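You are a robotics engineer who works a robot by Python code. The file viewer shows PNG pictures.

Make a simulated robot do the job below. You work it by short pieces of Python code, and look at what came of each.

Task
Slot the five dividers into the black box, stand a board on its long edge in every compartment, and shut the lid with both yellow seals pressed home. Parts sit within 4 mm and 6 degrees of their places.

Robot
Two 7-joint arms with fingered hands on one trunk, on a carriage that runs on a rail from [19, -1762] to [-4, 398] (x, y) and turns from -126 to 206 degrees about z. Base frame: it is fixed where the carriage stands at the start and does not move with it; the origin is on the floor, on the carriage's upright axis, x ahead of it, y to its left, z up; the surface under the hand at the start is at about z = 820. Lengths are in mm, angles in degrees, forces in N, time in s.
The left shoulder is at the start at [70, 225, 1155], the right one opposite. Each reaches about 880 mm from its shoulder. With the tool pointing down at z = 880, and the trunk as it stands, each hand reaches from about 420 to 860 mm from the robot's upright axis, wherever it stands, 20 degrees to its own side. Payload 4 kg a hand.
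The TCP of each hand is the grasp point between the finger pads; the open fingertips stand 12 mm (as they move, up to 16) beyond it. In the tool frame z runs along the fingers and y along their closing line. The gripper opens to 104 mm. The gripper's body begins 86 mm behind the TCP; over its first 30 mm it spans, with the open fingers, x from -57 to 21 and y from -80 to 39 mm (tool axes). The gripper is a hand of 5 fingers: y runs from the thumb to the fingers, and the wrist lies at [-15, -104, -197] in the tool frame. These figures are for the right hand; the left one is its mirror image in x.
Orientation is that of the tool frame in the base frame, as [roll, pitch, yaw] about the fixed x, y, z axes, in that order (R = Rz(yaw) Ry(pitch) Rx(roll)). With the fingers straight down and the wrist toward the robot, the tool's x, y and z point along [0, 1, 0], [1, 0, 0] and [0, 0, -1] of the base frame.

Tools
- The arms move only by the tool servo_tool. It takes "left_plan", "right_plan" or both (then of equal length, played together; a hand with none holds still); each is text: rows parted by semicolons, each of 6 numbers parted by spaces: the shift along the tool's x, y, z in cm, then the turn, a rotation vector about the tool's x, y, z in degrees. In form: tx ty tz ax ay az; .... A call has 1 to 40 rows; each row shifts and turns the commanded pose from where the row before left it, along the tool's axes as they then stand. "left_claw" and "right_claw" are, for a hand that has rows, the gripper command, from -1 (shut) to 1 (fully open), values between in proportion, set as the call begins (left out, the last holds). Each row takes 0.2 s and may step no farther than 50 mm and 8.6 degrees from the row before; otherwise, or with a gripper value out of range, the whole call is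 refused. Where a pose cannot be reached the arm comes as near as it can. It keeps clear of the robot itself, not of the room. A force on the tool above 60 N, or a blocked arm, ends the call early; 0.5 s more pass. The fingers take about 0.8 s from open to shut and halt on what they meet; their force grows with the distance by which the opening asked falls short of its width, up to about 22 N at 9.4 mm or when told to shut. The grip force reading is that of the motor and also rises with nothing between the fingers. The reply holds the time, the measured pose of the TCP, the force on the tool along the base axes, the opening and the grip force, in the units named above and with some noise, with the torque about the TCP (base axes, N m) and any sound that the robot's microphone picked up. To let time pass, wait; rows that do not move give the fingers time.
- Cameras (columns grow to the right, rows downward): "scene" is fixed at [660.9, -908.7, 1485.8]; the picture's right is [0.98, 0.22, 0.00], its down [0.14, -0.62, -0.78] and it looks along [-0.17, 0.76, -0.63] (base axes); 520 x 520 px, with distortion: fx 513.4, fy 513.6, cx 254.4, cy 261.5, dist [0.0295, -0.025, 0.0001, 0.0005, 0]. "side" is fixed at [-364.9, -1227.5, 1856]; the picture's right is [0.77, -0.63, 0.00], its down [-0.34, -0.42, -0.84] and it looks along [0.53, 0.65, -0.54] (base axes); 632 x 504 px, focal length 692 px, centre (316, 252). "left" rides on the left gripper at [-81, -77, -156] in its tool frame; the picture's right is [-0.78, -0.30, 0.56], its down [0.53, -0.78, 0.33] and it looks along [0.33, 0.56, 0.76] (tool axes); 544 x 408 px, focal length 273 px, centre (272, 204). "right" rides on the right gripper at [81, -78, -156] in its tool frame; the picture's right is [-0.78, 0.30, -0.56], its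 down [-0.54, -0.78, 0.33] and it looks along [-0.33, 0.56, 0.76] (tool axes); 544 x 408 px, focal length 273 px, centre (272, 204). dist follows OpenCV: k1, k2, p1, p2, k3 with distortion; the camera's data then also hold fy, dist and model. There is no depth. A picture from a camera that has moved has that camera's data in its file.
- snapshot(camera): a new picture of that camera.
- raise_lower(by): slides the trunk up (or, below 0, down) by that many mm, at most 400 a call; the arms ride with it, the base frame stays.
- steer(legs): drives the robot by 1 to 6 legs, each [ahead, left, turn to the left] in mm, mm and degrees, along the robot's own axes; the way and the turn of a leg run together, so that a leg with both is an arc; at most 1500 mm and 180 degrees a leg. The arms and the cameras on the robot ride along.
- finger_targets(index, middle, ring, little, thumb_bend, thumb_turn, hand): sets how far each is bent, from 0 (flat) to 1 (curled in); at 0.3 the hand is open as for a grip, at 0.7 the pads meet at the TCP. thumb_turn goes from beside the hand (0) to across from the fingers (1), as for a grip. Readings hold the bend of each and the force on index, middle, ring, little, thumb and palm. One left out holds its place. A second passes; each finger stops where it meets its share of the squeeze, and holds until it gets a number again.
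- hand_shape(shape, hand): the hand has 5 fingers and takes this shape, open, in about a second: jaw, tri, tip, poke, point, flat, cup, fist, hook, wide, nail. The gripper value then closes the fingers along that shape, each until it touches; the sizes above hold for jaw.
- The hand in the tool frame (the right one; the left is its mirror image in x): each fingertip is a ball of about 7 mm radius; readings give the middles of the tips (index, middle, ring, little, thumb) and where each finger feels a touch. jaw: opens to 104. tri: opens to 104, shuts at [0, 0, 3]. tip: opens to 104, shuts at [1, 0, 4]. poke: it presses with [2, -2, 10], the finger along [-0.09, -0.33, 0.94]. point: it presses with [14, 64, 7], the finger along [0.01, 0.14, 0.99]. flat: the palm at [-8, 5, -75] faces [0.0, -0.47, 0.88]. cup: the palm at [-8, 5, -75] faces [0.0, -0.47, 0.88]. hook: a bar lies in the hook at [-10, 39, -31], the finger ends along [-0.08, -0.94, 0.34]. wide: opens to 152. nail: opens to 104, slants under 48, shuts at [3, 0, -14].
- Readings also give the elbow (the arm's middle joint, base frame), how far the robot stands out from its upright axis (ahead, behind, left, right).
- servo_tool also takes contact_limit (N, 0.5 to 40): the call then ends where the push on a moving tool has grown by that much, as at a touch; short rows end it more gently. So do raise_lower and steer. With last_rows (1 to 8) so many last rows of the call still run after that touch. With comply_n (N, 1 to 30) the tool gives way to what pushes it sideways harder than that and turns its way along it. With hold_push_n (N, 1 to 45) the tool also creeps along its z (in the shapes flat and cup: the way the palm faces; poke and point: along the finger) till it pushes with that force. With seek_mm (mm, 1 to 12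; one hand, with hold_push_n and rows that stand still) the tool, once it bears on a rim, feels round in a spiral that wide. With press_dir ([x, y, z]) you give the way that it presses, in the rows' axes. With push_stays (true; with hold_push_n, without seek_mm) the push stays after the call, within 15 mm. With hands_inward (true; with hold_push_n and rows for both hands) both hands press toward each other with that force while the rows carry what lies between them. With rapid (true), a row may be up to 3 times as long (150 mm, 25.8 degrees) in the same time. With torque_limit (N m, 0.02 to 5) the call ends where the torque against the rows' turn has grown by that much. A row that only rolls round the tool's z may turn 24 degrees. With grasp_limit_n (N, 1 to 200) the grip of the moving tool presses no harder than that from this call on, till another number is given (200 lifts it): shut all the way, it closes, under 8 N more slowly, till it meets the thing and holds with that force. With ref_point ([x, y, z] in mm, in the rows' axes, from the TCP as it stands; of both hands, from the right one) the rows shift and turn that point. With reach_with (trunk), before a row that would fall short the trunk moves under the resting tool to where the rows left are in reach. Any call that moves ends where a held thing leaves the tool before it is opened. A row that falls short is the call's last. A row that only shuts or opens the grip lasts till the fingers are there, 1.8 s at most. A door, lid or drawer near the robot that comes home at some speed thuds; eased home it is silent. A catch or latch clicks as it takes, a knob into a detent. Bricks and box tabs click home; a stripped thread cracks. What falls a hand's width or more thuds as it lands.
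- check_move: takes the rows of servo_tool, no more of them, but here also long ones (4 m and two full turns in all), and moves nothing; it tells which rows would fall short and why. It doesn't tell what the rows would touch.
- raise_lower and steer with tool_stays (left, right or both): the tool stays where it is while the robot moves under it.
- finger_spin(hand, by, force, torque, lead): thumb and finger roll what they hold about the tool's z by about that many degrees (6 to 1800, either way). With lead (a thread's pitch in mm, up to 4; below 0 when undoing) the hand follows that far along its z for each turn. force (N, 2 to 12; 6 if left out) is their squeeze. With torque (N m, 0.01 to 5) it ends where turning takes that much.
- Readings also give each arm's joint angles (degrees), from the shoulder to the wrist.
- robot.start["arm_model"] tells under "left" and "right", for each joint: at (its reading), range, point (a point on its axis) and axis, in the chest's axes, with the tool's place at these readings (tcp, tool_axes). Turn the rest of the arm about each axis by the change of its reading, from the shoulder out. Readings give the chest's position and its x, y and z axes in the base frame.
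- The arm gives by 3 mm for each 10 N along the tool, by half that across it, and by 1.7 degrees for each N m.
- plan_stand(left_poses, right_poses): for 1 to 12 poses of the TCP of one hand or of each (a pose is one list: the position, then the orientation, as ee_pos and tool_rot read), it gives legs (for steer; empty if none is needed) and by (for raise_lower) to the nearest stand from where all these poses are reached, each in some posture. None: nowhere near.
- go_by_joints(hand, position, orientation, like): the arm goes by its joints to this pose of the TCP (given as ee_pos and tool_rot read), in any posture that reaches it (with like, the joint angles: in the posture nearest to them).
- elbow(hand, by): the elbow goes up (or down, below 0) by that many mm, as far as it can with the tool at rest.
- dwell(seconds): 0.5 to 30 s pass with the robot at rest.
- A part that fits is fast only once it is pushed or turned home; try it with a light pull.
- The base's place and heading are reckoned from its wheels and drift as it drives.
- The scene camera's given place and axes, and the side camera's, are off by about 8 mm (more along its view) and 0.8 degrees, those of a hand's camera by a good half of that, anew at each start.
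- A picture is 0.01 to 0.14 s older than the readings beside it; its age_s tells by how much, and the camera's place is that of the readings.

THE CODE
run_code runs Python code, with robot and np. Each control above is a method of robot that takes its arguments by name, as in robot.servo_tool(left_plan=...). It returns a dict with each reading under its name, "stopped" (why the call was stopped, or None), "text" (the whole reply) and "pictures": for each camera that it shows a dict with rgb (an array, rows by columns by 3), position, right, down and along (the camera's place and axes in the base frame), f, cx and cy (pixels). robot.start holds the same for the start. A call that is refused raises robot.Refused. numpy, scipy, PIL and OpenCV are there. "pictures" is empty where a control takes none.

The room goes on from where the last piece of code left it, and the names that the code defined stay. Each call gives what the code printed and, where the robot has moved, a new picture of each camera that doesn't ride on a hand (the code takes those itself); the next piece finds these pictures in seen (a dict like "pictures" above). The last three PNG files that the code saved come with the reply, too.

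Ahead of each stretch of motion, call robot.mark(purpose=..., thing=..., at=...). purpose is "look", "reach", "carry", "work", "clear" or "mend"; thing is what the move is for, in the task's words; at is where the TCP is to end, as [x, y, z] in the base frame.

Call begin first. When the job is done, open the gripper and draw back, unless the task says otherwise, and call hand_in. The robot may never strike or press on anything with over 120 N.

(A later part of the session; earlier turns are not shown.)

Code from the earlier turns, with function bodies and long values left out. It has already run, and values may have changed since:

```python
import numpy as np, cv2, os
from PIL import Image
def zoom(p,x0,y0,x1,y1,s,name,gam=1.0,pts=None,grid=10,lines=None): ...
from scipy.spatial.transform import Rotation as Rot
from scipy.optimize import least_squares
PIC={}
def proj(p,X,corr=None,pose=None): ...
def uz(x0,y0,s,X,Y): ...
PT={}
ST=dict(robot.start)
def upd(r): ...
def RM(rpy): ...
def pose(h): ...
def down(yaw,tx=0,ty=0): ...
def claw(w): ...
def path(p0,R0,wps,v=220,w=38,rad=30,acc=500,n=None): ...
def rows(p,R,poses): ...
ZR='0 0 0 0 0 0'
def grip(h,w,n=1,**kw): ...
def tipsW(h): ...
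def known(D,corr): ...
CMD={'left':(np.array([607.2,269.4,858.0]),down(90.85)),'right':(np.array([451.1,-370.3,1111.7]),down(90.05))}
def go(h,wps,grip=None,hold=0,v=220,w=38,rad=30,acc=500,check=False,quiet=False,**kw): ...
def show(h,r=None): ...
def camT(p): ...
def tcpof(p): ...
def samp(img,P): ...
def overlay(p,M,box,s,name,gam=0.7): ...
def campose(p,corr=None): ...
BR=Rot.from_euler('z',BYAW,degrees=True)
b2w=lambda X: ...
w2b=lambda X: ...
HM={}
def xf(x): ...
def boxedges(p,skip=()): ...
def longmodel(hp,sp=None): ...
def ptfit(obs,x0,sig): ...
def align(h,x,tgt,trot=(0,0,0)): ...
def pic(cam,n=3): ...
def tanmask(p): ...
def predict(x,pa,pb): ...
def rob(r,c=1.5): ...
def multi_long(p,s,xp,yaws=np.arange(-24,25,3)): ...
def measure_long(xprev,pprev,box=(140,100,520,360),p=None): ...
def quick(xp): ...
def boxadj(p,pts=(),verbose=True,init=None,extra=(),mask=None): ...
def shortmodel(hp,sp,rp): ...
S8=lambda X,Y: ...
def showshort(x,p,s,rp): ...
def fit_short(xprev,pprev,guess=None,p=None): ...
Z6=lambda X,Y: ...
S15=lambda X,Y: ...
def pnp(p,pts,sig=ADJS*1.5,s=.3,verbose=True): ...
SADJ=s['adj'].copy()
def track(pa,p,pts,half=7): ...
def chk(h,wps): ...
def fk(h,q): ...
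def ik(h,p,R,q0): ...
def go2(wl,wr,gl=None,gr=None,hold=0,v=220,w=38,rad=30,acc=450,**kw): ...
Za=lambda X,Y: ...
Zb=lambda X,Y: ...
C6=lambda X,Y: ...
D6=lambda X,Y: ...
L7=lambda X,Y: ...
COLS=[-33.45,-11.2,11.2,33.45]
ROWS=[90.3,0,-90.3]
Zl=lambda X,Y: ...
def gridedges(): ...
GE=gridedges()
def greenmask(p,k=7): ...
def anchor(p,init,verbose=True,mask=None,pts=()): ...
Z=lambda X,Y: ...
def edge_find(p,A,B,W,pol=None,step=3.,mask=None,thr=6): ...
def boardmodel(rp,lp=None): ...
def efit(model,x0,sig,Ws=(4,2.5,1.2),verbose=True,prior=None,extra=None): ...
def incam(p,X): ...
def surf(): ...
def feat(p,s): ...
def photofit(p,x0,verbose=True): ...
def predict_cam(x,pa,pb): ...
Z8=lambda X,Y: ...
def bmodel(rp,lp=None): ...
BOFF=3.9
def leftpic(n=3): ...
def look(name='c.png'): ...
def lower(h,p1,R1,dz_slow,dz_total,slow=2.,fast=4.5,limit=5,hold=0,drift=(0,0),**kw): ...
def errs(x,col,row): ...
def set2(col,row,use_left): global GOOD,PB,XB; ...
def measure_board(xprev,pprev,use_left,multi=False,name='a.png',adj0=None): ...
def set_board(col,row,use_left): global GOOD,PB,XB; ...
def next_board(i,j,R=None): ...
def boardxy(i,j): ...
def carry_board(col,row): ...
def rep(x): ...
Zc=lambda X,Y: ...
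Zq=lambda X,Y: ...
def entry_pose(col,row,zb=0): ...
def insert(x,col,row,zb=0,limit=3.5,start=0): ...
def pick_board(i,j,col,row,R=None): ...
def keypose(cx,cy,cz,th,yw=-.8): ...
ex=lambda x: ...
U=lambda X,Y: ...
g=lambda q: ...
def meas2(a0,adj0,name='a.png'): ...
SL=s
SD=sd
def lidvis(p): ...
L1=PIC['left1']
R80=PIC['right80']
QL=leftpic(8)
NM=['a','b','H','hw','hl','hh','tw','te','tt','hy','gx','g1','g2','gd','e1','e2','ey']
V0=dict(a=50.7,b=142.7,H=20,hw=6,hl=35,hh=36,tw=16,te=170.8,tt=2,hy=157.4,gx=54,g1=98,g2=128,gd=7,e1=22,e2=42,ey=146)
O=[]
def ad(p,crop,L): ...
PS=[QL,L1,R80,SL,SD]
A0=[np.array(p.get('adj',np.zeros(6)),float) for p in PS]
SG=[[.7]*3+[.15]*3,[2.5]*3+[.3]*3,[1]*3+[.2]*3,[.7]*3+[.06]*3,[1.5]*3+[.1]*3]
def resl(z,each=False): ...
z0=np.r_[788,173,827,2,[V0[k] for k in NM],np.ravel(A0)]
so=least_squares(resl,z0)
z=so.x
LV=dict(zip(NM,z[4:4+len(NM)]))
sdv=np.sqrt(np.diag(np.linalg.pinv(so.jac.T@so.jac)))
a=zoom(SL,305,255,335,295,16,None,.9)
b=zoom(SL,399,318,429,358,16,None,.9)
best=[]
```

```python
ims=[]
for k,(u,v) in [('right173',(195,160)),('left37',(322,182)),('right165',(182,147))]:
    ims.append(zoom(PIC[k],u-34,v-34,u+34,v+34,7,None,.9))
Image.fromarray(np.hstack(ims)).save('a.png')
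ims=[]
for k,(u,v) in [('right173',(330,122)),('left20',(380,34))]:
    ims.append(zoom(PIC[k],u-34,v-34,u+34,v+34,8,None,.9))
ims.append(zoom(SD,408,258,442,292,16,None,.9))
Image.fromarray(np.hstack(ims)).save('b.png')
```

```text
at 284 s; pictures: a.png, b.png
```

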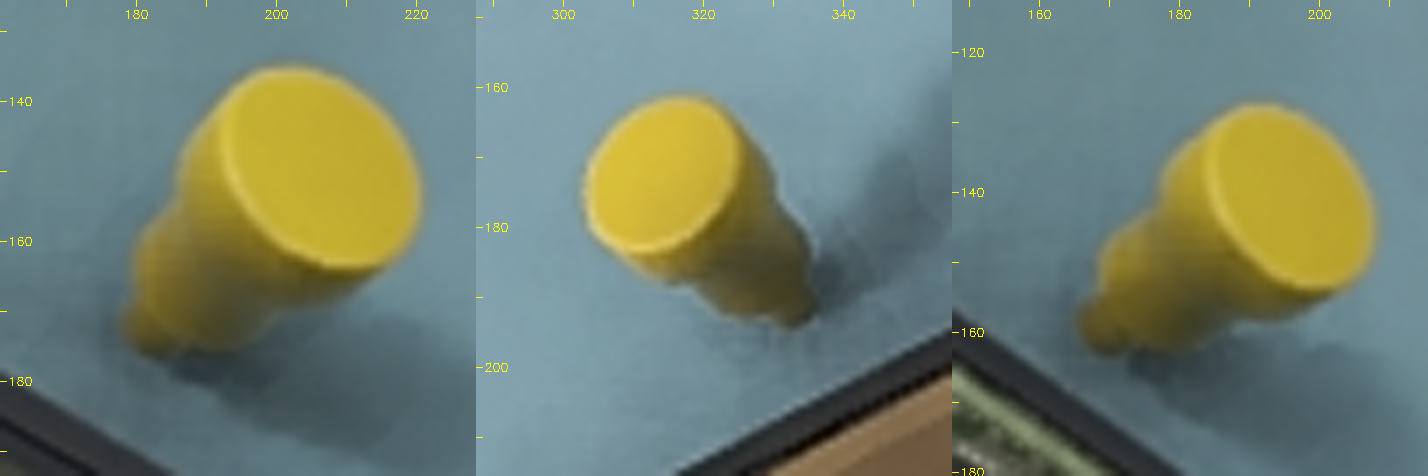

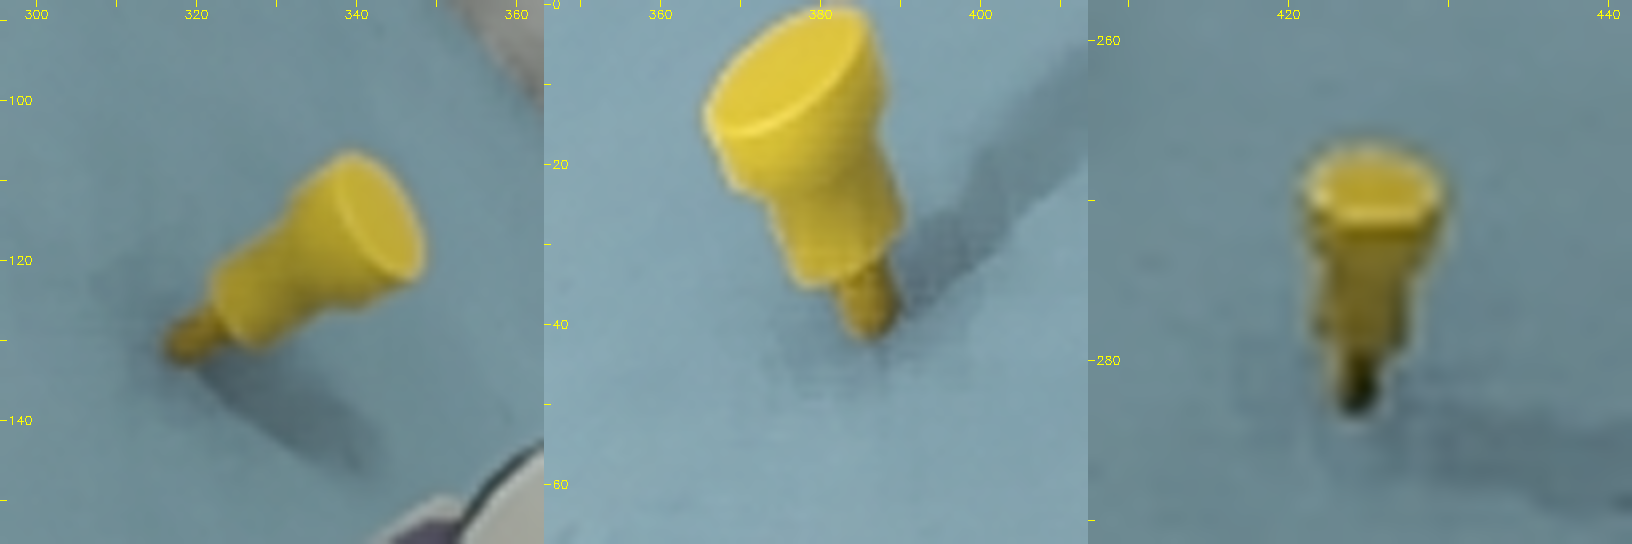

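```python
print(ST['left_fingertips'],ST['right_fingertips'],ST['left_joint angles'],ST['right_joint angles'])
RL=RM([180,0,93]); RLB=RM([180,0,91.3])
print(chk('left',[([788,170,900],RL),([788,170,862],RL),([788,170,930],RL),([540,-97,930],RLB),([540,-97,895],RLB),([629,-136,940],RLB),([629,-136,858],RLB),([539,60,930],RLB),([539,60,885],RLB)])[:400])
for yw in (90,75,60):
    R=down(yw); print(yw,chk('right',[([579,-202,930],CMD['right'][1]),([801,-263,930],R),([801,-263,858],R),([801,-263,920],R),([541,-254,920],R),([541,-254,885],R)])[:300])
```

```text
[[-9.2, 22.2, 4.2], [8.3, 22.1, 4.5], [25.7, -6.9, -55.8], [37.0, -8.9, -61.9], [0.1, -22.9, 3.5]] [[9.1, 6.2, 3.9], [-8.8, 7.3, 2.6], [-24.8, -3.9, -65.2], [-36.9, -5.2, -71.1], [0.1, -9.5, 2.2]] [82.9, 42.7, -70.0, 73.9, 99.4, -71.3, -31.7] [79.8, 48.1, -91.9, 110.7, -139.1, 75.2, -107.5]
every row is in reach
left fingertips at the last pose, as now bent (base frame): [[564.0, 51.0, 880.0], [563.0, 68.0, 880.0], [534.0, 84.0, 940.0], [532.0, 95.0, 946.0], [518.0, 59.0, 881.0]]
90 every row is in reach
right fingertips at the last pose, as now bent (base frame): [[548.0, -244.0, 882.0], [550.0, -262.0, 883.0], [539.0, -277.0, 952.0], [538.0, -289.0, 958.0], [533.0, -253.0, 884.0]]
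75 every row is in reach
right fingertips at the last pose, as now bent (base frame): [[550.0, -246.0, 882.0], [548.0, -264.0, 883.0], [532.0, -275.0, 952.0], [528.0, -287.0, 958.0], [534.0, -251.0, 884.0]]
60 every row is in reach
right fingertips at the last pose, as now bent (base frame): [[552.0, -248.0, 882.0], [545.0, -265.0, 883.0], [526.0, -272.0, 952.0], [520.0, -282.0, 958.0], [534.0, -249.0, 884.0]]
at 284 s; pictures: scene, side
```

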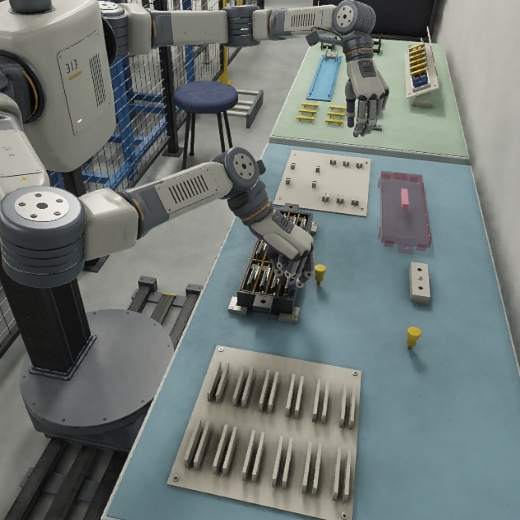

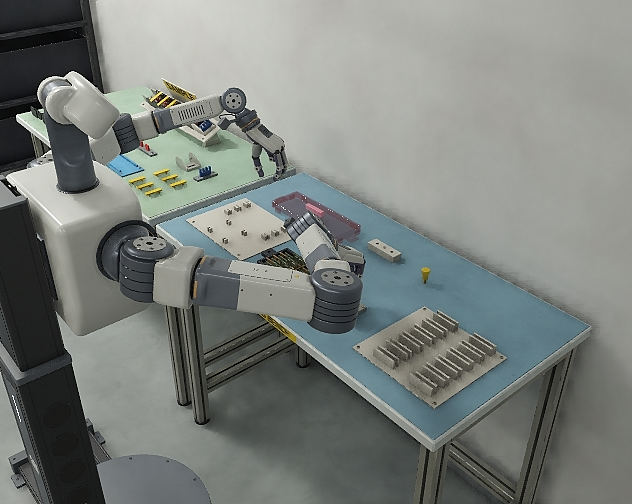

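```python
c,_=CMD['right']; robot.mark(purpose='clear',thing='board',at=list(c+[0,0,45]))
upd(robot.servo_tool(right_plan=ZR,right_claw=claw(9.2))); f=np.array(ST['right_fingertips']); print('open',ST['right_finger forces'],'gap',(f[0,1]+f[1,1])/2-f[4,1])
assert max(ST['right_finger forces'][:2])<1.0
robot.mark(purpose='reach',thing='yellow seal',at=[799,-264,945])
go('right',[(c+[0,0,55],None),([799,-264,945],down(90))],rad=30,v=200,acc=400)
q=leftpic(6); s=pic('scene',8); s['adj']=SADJ; QB,SB=q,s
zoom(q,390,0,544,140,7,'a.png',.7); zoom(s,230,195,320,312,9,'b.png',.6);
```

```text
open [0.1, 0.0, 0.0, 0.0, 0.0, 0.0] gap 23.2
right t 287.5 pos [799.6, -261.8, 945.2] rot [-180.0, 0.6, 90.5] F [0.8, 0.3, 0.2] T [0.0, 0.03, 0.0] w 10.5 ff [0.1, 0.1, 0.0, 0.1, 0.0, 0.0] stop None
at 288 s; pictures: scene, side, a.png, b.png
```

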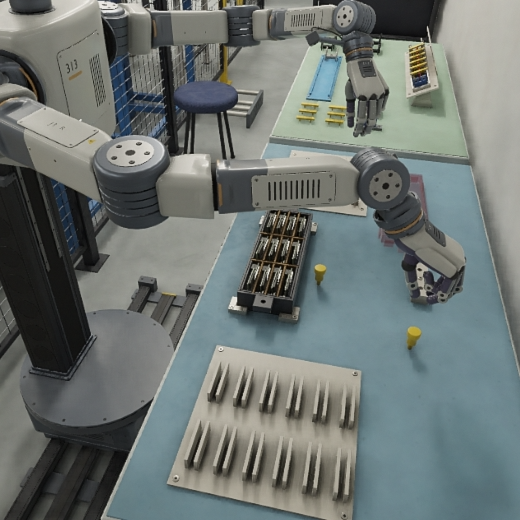

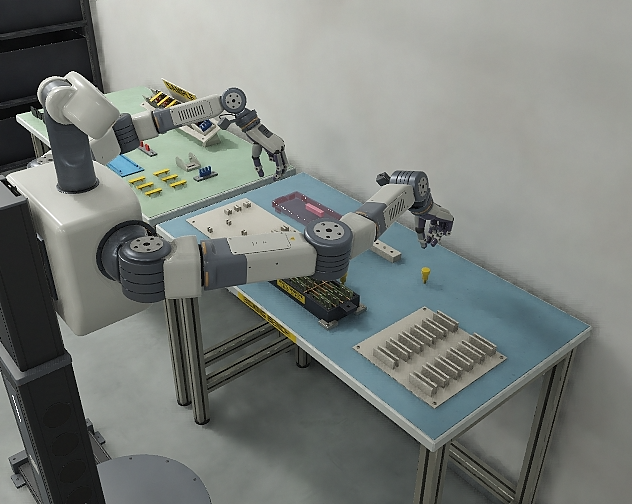

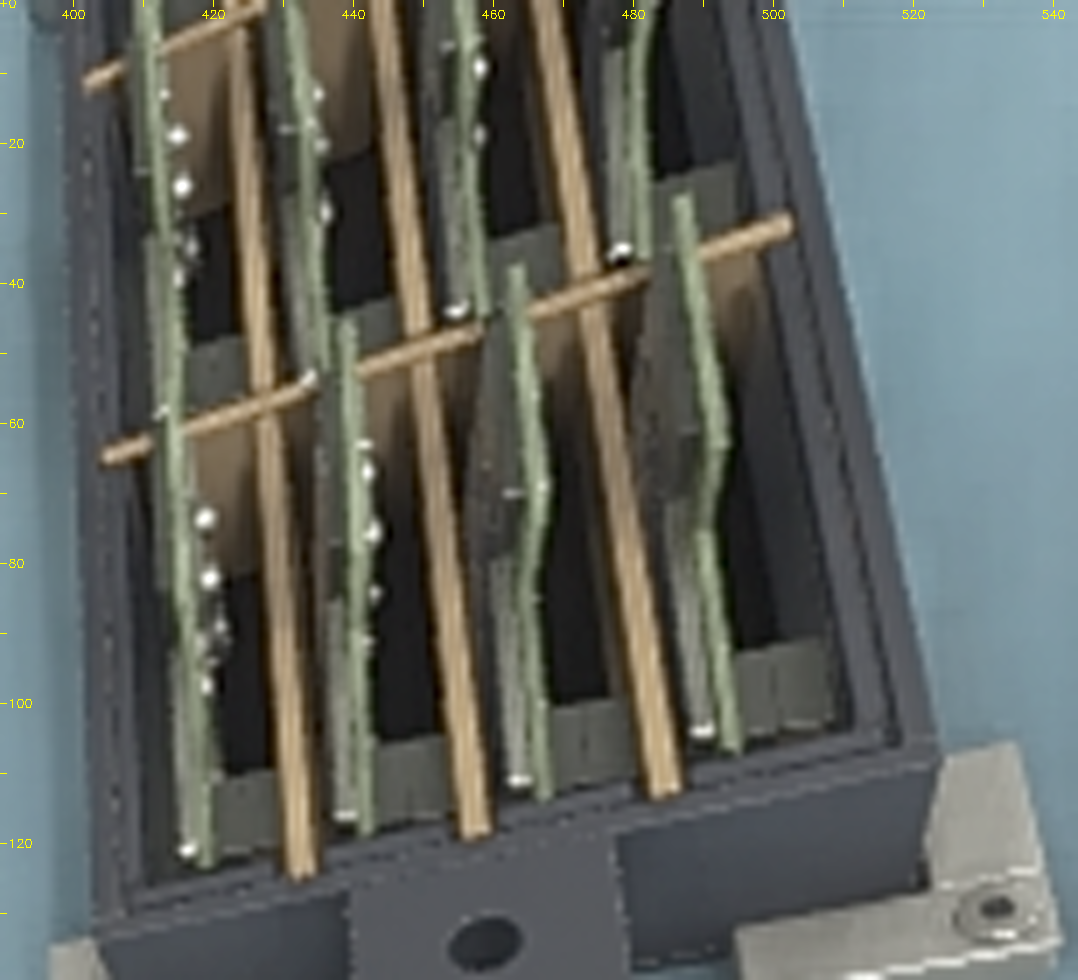

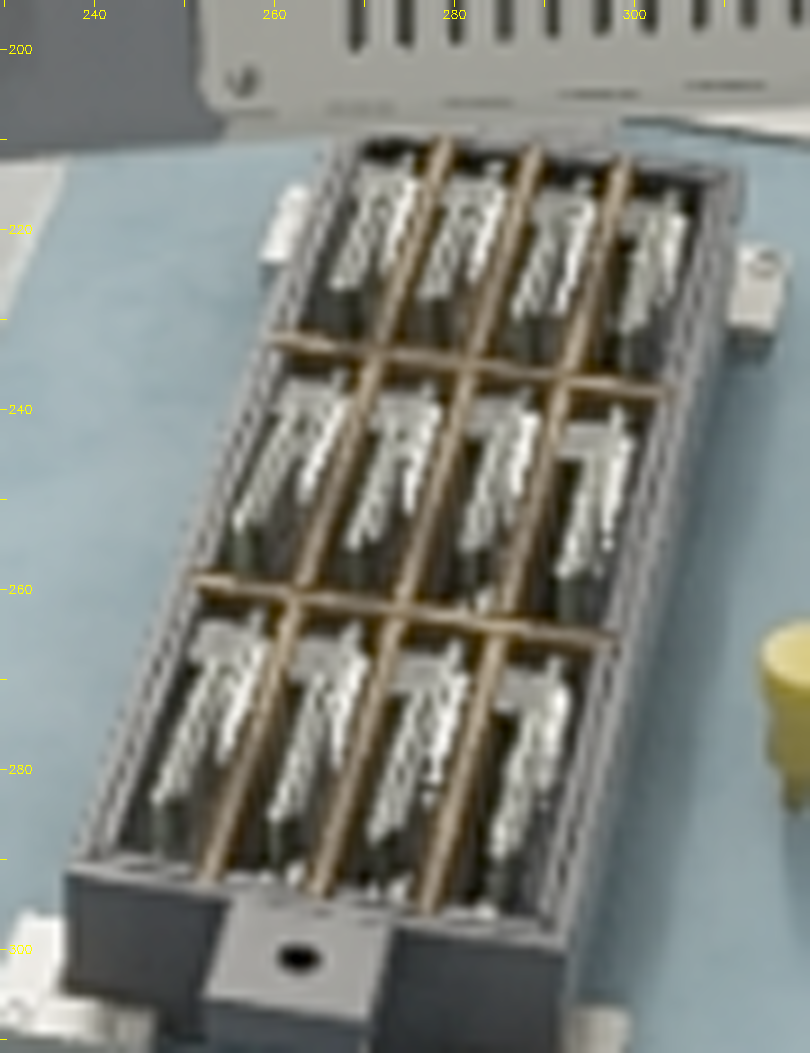

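```python
def blines(p):
    L=[]
    for r_ in range(3):
        for c_ in range(4):
            g=xf(np.r_[COLS[c_]+BOFF-1,ROWS[r_]+.5,-36.4,0,0,0])
            P=[g(q) for q in([0,41.5,35.5],[0,4,35.5],[0,4,50.9],[0,-42.5,50.9],[0,-42.5,44])]; uv=proj(p,P)
            L+=[(uv[i],uv[i+1]) for i in range(4)]
    return L
sd=pic('side',8); sd['adj']=SD.get('adj',0)
zoom(SB,230,195,320,312,9,'a.png',.6,lines=blines(SB)); zoom(QB,390,0,544,140,7,'b.png',.7,lines=blines(QB)); zoom(sd,275,268,365,335,12,'c.png',.6,lines=blines(sd));
```

```text
at 288 s; pictures: a.png, b.png, c.png
```

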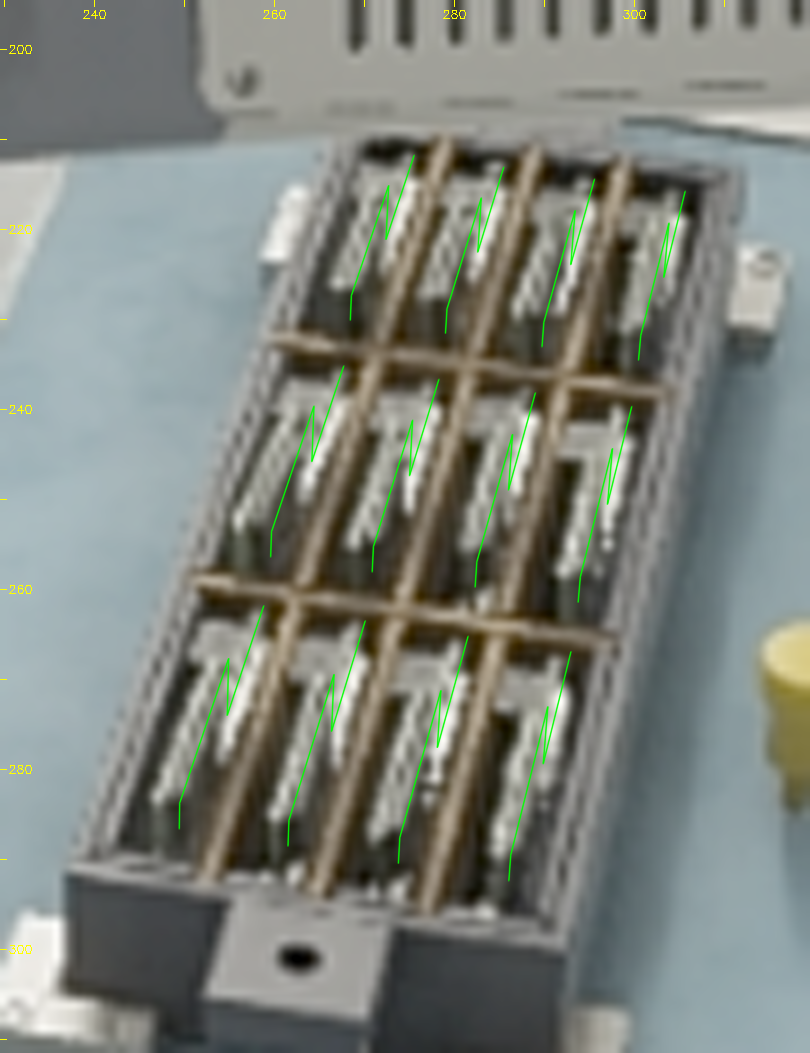

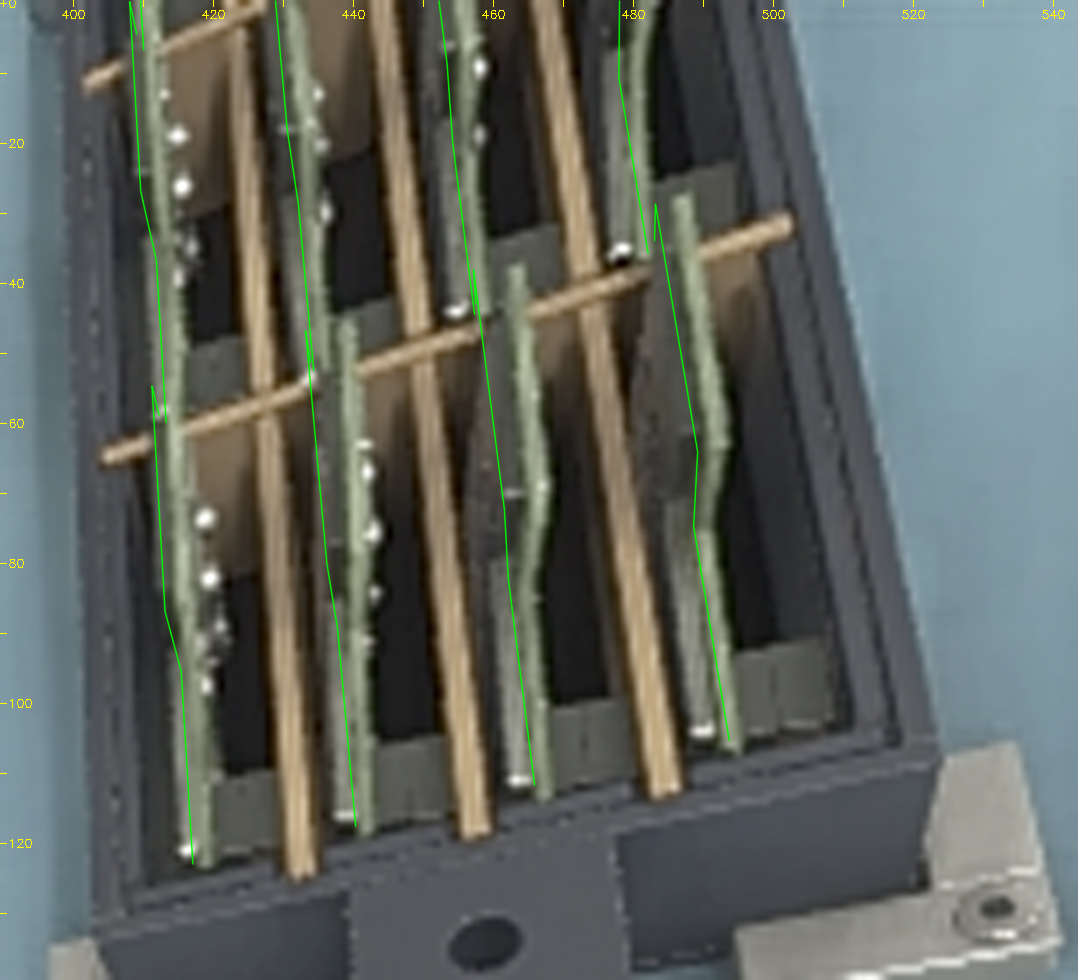

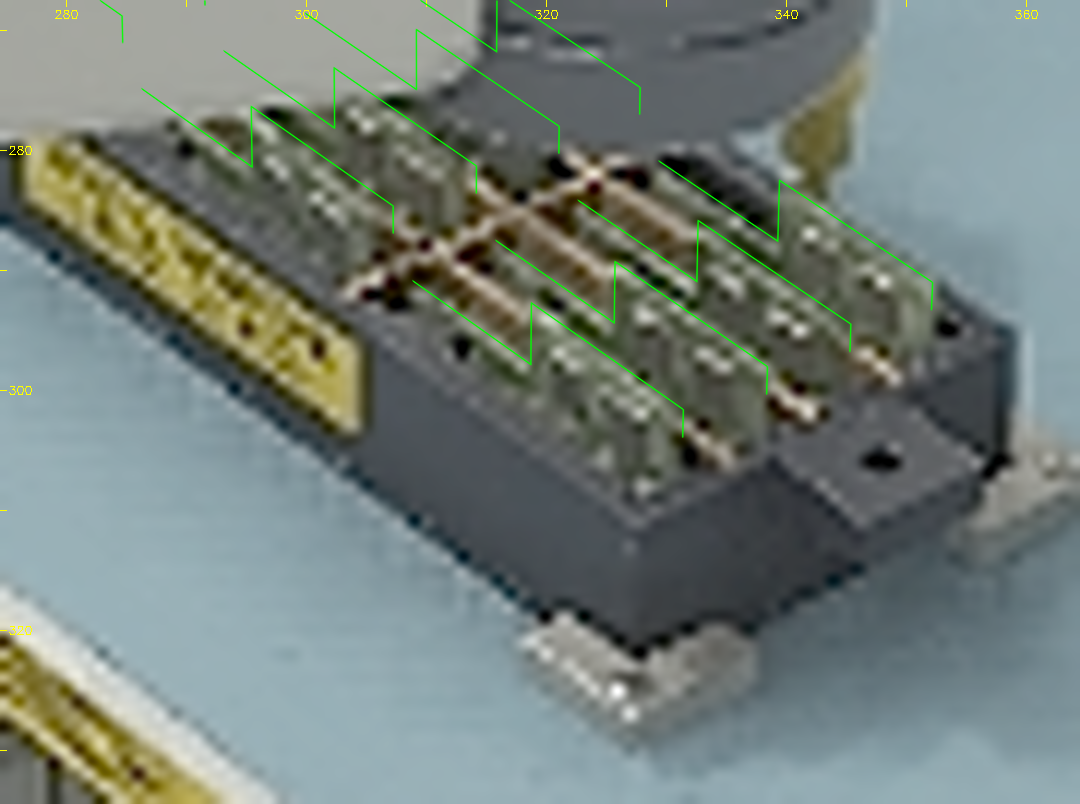

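```python
QB=leftpic(16); print(anchor(QB,QB['adj']))
zoom(QB,425,15,515,120,11,'a.png',.55); zoom(QB,398,0,500,65,12,'b.png',.55)
print(w2b(campose(QB)[0])); print(GE)
```

```text
adj [0.25, -5.63, -0.67, -0.32, -0.34, 0.4] n 145 mad 0.31 
0.3107700320977566
[  3.5 329.  294.5]
[((50.7, 140.7, 0), (50.7, 45, 0), [-0.3333333333333333, -0.3333333333333333, -0.3333333333333333]), ((50.7, 45, 0), (50.7, -45, 0), [-0.3333333333333333, -0.3333333333333333, -0.3333333333333333]), ((50.7, -45, 0), (50.7, -140.7, 0), [-0.3333333333333333, -0.3333333333333333, -0.3333333333333333]), ((18, 142.7, 0), (48.7, 142.7, 0), [-0.3333333333333333, -0.3333333333333333, -0.3333333333333333]), ((-48.7, 142.7, 0), (-24, 142.7, 0), [-0.3333333333333333, -0.3333333333333333, -0.3333333333333333]), ((48.7, -142.7, 0), (18, -142.7, 0), [-0.3333333333333333, -0.3333333333333333, -0.3333333333333333]), ((-25, -142.7, 0), (-48.7, -142.7, 0), [-0.3333333333333333, -0.3333333333333333, -0.3333333333333333]), ((15.9, 168.8, 0.5), (15.9, 145.7, 0.5), [-0.3333333333333333, -0.3333333333333333, -0.3333333333333333]), ((-13, 170.8, 0.5), (13, 170.8, 0.5), [-0.3333333333333333, -0.3333333333333333, -0.3333333333333333]), ((-20.9, 134, 0.5), (-20.9, 50, 0.5), [0.3333333333333333, 0.3333333333333333, 0.3333333333333333]), ((-20.9, 40, 0.5), (-20.9, -40, 0.5), [0.3333333333333333, 0.3333333333333333, 0.3333333333333333]), ((-20.9, -50, 0.5), (-20.9, -134, 0.5), [0.3333333333333333, 0.3333333333333333, 0.3333333333333333]), ((1.5, 134, 0.5), (1.5, 50, 0.5), [0.3333333333333333, 0.3333333333333333, 0.3333333333333333]), ((1.5, 40, 0.5), (1.5, -40, 0.5), [0.3333333333333333, 0.3333333333333333, 0.3333333333333333]), ((1.5, -50, 0.5), (1.5, -134, 0.5), [0.3333333333333333, 0.3333333333333333, 0.3333333333333333]),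 ((23.9, 134, 0.5), (23.9, 50, 0.5), [0.3333333333333333, 0.3333333333333333, 0.3333333333333333]), ((23.9, 40, 0.5), (23.9, -40, 0.5), [0.3333333333333333, 0.3333333333333333, 0.3333333333333333]), ((23.9, -50, 0.5), (23.9, -134, 0.5), [0.3333333333333333, 0.3333333333333333, 0.3333333333333333]), ((43, 43.6, 0.5), (26, 43.6, 0.5), [0.3333333333333333, 0.3333333333333333, 0.3333333333333333]), ((19, 43.6, 0.5), (4, 43.6, 0.5), [0.3333333333333333, 0.3333333333333333, 0.3333333333333333]), ((-4, 43.6, 0.5), (-19, 43.6, 0.5), [0.3333333333333333, 0.3333333333333333, 0.3333333333333333]), ((-26, 43.6, 0.5), (-43, 43.6, 0.5), [0.3333333333333333, 0.3333333333333333, 0.3333333333333333]), ((43, -46.6, 0.5), (26, -46.6, 0.5), [0.3333333333333333, 0.3333333333333333, 0.3333333333333333]), ((19, -46.6, 0.5), (4, -46.6, 0.5), [0.3333333333333333, 0.3333333333333333, 0.3333333333333333]), ((-4, -46.6, 0.5), (-19, -46.6, 0.5), [0.3333333333333333, 0.3333333333333333, 0.3333333333333333]), ((-26, -46.6, 0.5), (-43, -46.6, 0.5), [0.3333333333333333, 0.3333333333333333, 0.3333333333333333])]
at 288 s; pictures: a.png, b.png
```

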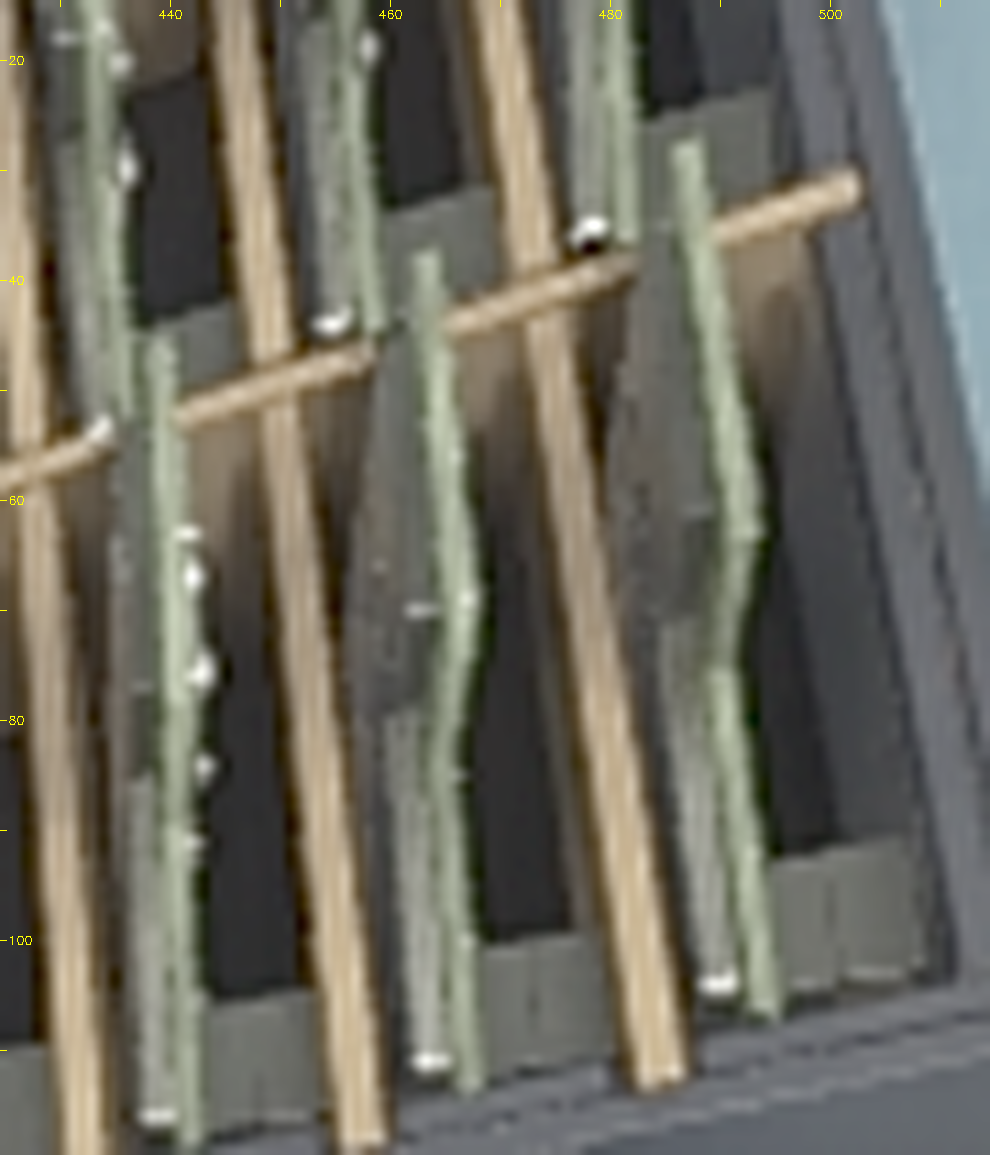

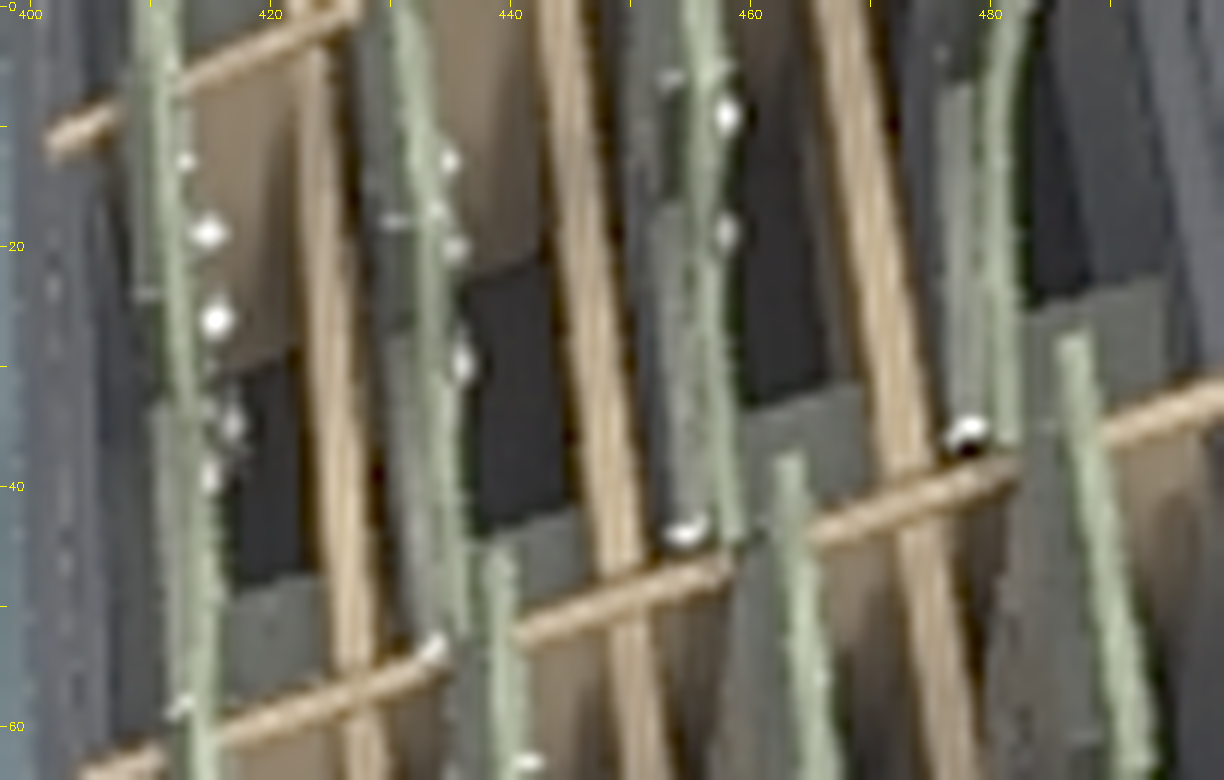

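```python
def fitstand(p,c_,r_,x0=None,edges=None,zf=-36.4,v=True):
    E=edges or [([0,40,35.5],[0,7,35.5]),([0,4,38],[0,4,49]),([0,2,50.9],[0,-40,50.9])]
    full=lambda z:np.r_[z[0],z[1],zf,0,z[2],z[3]]
    def model(z):
        g=xf(full(z)); return [(p,g(A),g(B),'r',None,1) for A,B in E]
    z0=np.array([COLS[c_]+BOFF,ROWS[r_]+.5,-4,-1.]) if x0 is None else x0
    z=efit(model,z0,[4,1,8,4],Ws=(3,2,1.5),verbose=False)
    g=lambda q:w2b(xf(full(z))(q))[0]-COLS[c_]
    if v: print(c_,r_,'x-centre %.1f lean %.1f yaw %.1f'%(z[0]-COLS[c_],z[2],z[3]),'conn top %.1f'%g([-11.4,35,32]),'shield bot %.1f %.1f'%(g([3.8,35,4]),g([3.8,-35,4])),'tab end %.1f'%g([0,-42.5,50.9]),[len(r) for r in efit.res],np.round([np.median(np.abs(r)) if len(r) else 0 for r in efit.res],2))
    return z,model(z)
M=[]
for r_ in(0,1):
    for c_ in range(4): M+=fitstand(QB,c_,r_)[1]
overlay(QB,M,(398,0,515,125),9,'a.png',.6);
```

```text
0 0 x-centre 5.0 lean -4.5 yaw -1.0 conn top -8.2 shield bot 9.1 7.8 tab end 0.2 [9, 2, 10] [0.1 0.2 0.1]
1 0 x-centre 6.1 lean -7.9 yaw -1.4 conn top -8.8 shield bot 10.2 8.5 tab end -1.9 [8, 2, 10] [0.1 0.1 0.1]
2 0 x-centre 5.3 lean -7.3 yaw -1.6 conn top -9.0 shield bot 9.6 7.6 tab end -2.4 [8, 2, 10] [0.1 0.1 0.1]
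3 0 x-centre 3.6 lean -3.6 yaw -0.3 conn top -9.6 shield bot 7.3 7.0 tab end 0.2 [8, 2, 9] [0.1 0.3 0.1]
0 1 x-centre 4.3 lean -4.9 yaw -3.7 conn top -7.5 shield bot 10.0 5.5 tab end -2.7 [7, 2, 0] [0. 0. 0.]
1 1 x-centre 4.5 lean -4.6 yaw -1.1 conn top -8.8 shield bot 8.7 7.3 tab end -0.4 [7, 2, 1] [0.1 0.1 0.1]
2 1 x-centre 4.2 lean -3.8 yaw -0.1 conn top -9.2 shield bot 7.8 7.6 tab end 0.7 [7, 2, 4] [0.1 0.1 0.1]
3 1 x-centre 2.5 lean -2.3 yaw -0.6 conn top -9.8 shield bot 6.5 5.8 tab end -0.0 [6, 2, 7] [0.3 0.  0.2]
at 288 s; pictures: a.png
```

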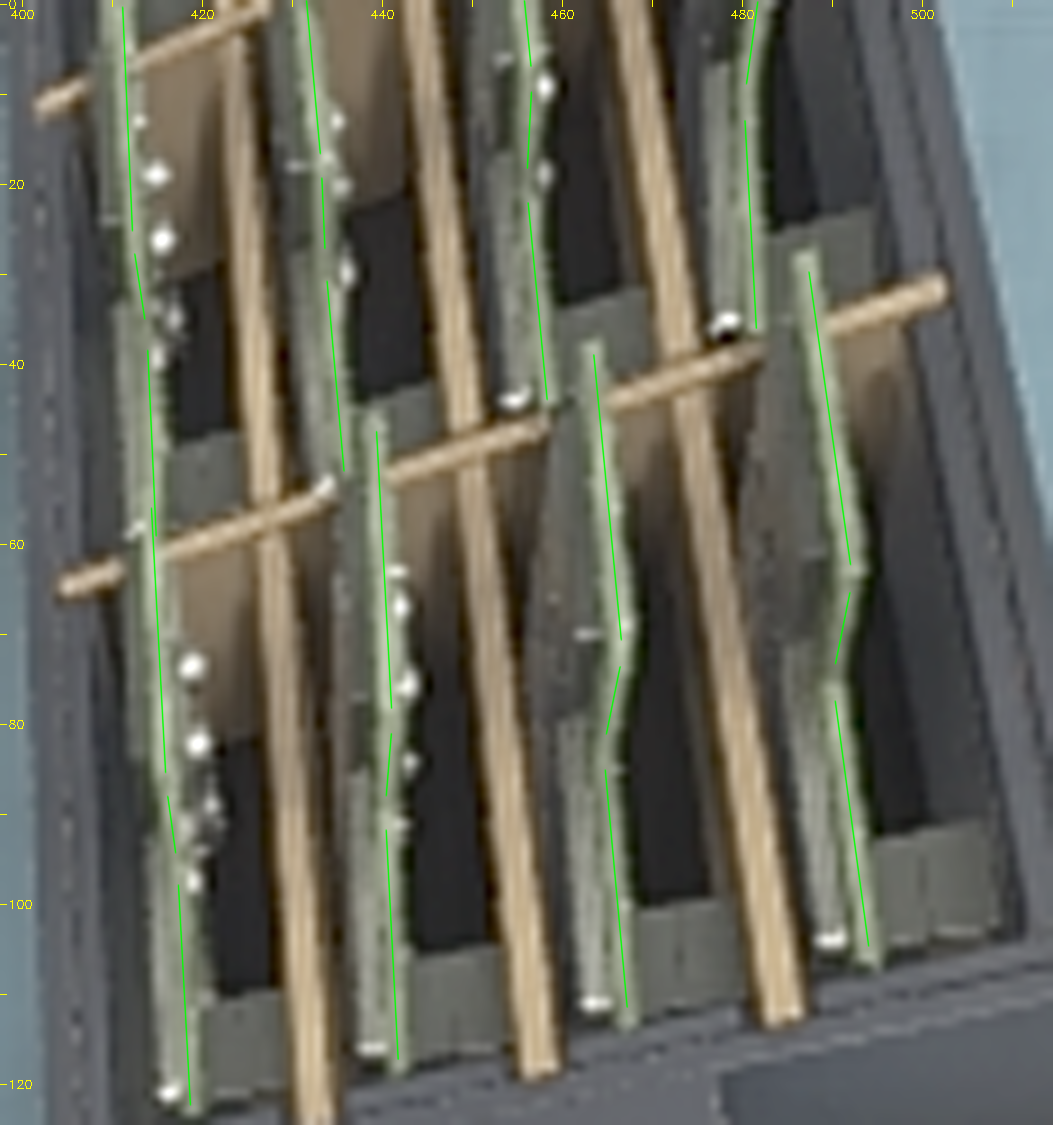

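```python
def outline(p,z,zf=-36.4):
    g=xf(np.r_[z[0],z[1],zf,0,z[2],z[3]]); L=[]
    for A,B in [([.8,-42.5,50.9],[.8,-42.5,0]),([3.8,-38,47],[3.8,-38,4]),([3.8,-38,4],[3.8,35,4])]: L.append(proj(p,[g(A),g(B)]))
    return L
Z={(c_,0):fitstand(QB,c_,0,v=False)[0] for c_ in range(4)}
im=QB['rgb'].astype(float); Qs=dict(QB); Qs['rgb']=np.clip((im-25)*3.2,0,255).astype(np.uint8)
a=zoom(Qs,428,20,500,112,9,None,1.); b=zoom(Qs,428,20,500,112,9,None,1.,lines=sum([outline(QB,Z[(c_,0)]) for c_ in range(3)],[]))
Image.fromarray(np.hstack([a,b])).save('a.png')
print([(k,np.round(w2b(campose(p)[0])).tolist(),'adj' in p) for k,p in PIC.items() if p.get('cam')=='right' and int(k[5:])>95])
```

```text
[('right99', [-58.0, 162.0, 198.0], True), ('right101', [-59.0, 160.0, 193.0], True), ('right105', [-60.0, 160.0, 185.0], True), ('right108', [-57.0, 149.0, 199.0], True), ('right110', [-65.0, 135.0, 202.0], True), ('right114', [-41.0, 153.0, 206.0], True), ('right116', [-40.0, 141.0, 204.0], True), ('right120', [-107.0, 63.0, 207.0], True), ('right121', [-97.0, 58.0, 201.0], True), ('right124', [-83.0, 62.0, 204.0], True), ('right125', [-79.0, 59.0, 201.0], True), ('right128', [-81.0, 57.0, 189.0], True), ('right130', [-83.0, 71.0, 187.0], True), ('right134', [-57.0, 64.0, 205.0], True), ('right135', [-66.0, 50.0, 198.0], True), ('right140', [-66.0, -352.0, 183.0], False), ('right143', [-35.0, 60.0, 203.0], True), ('right144', [-32.0, 64.0, 200.0], True), ('right149', [-97.0, -27.0, 203.0], True), ('right150', [-110.0, -32.0, 198.0], True), ('right151', [-116.0, -30.0, 156.0], False), ('right154', [-76.0, -23.0, 203.0], True), ('right155', [-75.0, -34.0, 204.0], True), ('right156', [-84.0, -29.0, 162.0], False), ('right159', [-53.0, -18.0, 203.0], True), ('right160', [-53.0, -18.0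, 193.0], True), ('right161', [-57.0, -11.0, 172.0], False), ('right162', [-58.0, -13.0, 169.0], True), ('right165', [-57.0, 12.0, 159.0], True), ('right167', [-61.0, 11.0, 159.0], True), ('right168', [-62.0, 17.0, 131.0], False), ('right171', [-30.0, -4.0, 195.0], True), ('right172', [-31.0, -15.0, 195.0], True), ('right173', [-34.0, -6.0, 150.0], False)]
at 288 s; pictures: a.png
```

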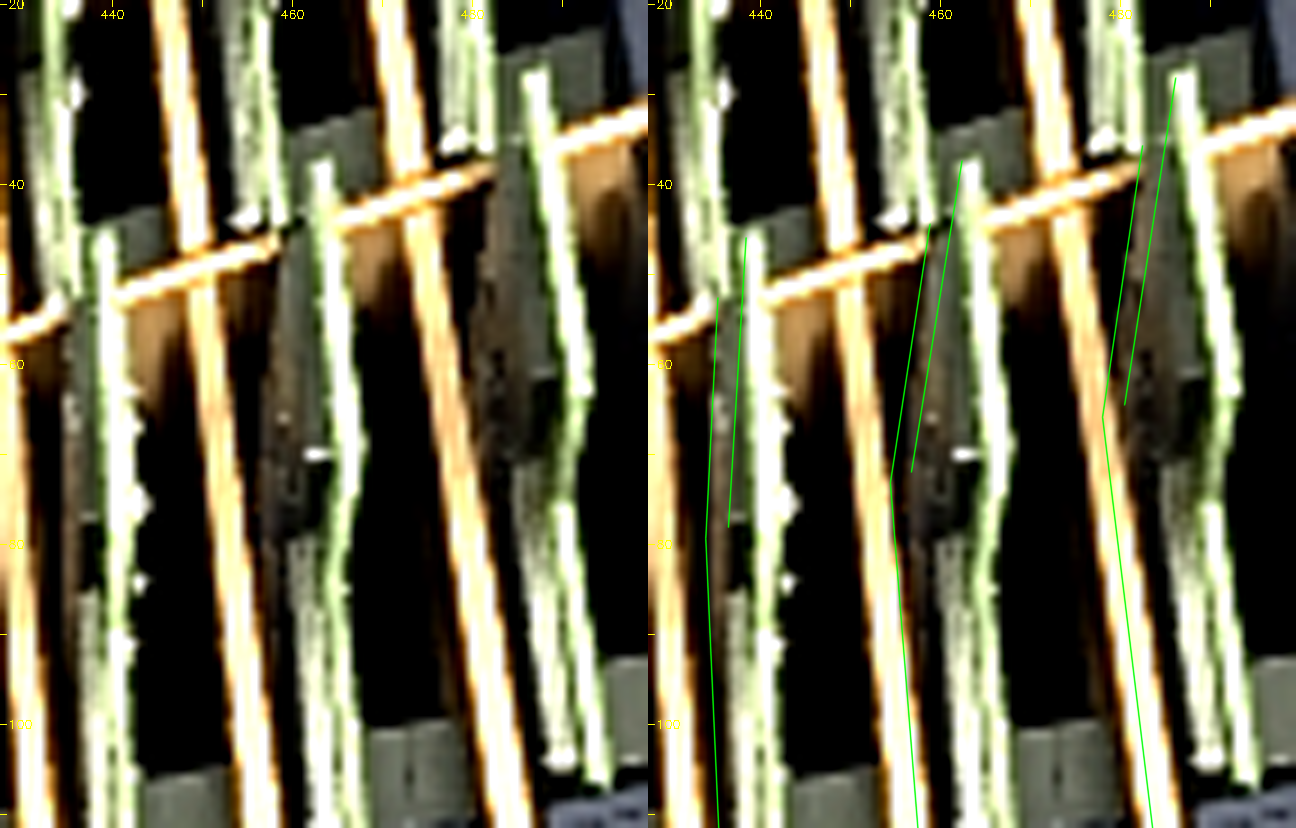

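```python
from scipy.ndimage import gaussian_filter1d
def prof(p,A,B,n=12,W=6):
    ts=np.linspace(0,1,n); P=np.array(A)+ts[:,None]*(np.array(B)-np.array(A)); U=proj(p,P); Ux=proj(p,P+BR.apply([1,0,0]))-U
    d=(U[-1]-U[0]); d/=np.linalg.norm(d); nr=np.array([d[1],-d[0]]); k=Ux@nr; 
    o=np.arange(-W,W+.01,.1); img=p['rgb'].astype(float)
    return o,np.mean([samp(img,u+(o*kk)[:,None]*nr) for u,kk in zip(U,k)],0)
import matplotlib; matplotlib.use('Agg'); import matplotlib.pyplot as plt
fig,ax=plt.subplots(2,4,figsize=(16,8))
for c_ in range(4):
    z=Z[(c_,0)]; g=xf(np.r_[z[0],z[1],-36.4,0,z[2],z[3]])
    for nm,A,B in[('low far',[0,22,35.5],[0,14,35.5]),('low near',[0,13,35.5],[0,7,35.5]),('tab near',[0,1,50.9],[0,-8,50.9]),('tab far',[0,-10,50.9],[0,-22,50.9])]:
        o,v=prof(QB,g(A),g(B)); ax[0,c_].plot(o,v[:,1],label=nm); ax[1,c_].plot(o,v[:,1]-.6*v[:,0]-.4*v[:,2])
    ax[0,c_].grid(); ax[1,c_].grid(); ax[0,c_].set_title('col %d lean %.1f'%(c_,z[2]))
ax[0,0].legend(); plt.tight_layout(); plt.savefig('a.png',dpi=80)
```

```text
Traceback (most recent call last):
  File "code122", line 7, in <module>
    import matplotlib; matplotlib.use('Agg'); import matplotlib.pyplot as plt
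    ^^^^^^^^^^^^^^^^^
ModuleNotFoundError: No module named 'matplotlib'
at 288 s; pictures: none, as the robot has not moved
```

```python
def plot(curves,yl,size=(330,330)):
    im=np.full((size[1],size[0],3),255,np.uint8); C=[(255,0,0),(255,150,0),(0,150,0),(0,0,255),(0,0,0),(200,0,200)]
    x0,x1=curves[0][0][0],curves[0][0][-1]
    for x in range(int(np.ceil(x0)),int(x1)+1): X=int((x-x0)/(x1-x0)*size[0]); cv2.line(im,(X,0),(X,size[1]),(120,120,120) if x==0 else (220,220,220),1)
    for (o,v),c in zip(curves,C):
        pts=np.c_[(o-x0)/(x1-x0)*size[0],size[1]*(1-(v-yl[0])/(yl[1]-yl[0]))]; cv2.polylines(im,[np.int32(pts*16)],False,c,1,cv2.LINE_AA,4)
    cv2.rectangle(im,(0,0),(size[0]-1,size[1]-1),(0,0,0),1); return im
r1=[];r2=[]
for c_ in range(4):
    z=Z[(c_,0)]; g=xf(np.r_[z[0],z[1],-36.4,0,z[2],z[3]]); c1=[];c2=[]
    for nm,A,B in[('low far',[0,22,35.5],[0,14,35.5]),('low near',[0,13,35.5],[0,7,35.5]),('tab near',[0,1,50.9],[0,-8,50.9]),('tab far',[0,-10,50.9],[0,-22,50.9])]:
        o,v=prof(QB,g(A),g(B)); c1.append((o,v[:,1])); c2.append((o,v[:,1]-.6*v[:,0]-.4*v[:,2]))
    r1.append(plot(c1,(0,200))); r2.append(plot(c2,(-10,35)))
Image.fromarray(np.vstack([np.hstack(r1),np.hstack(r2)])).save('a.png')
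```

```text
at 288 s; pictures: a.png
```

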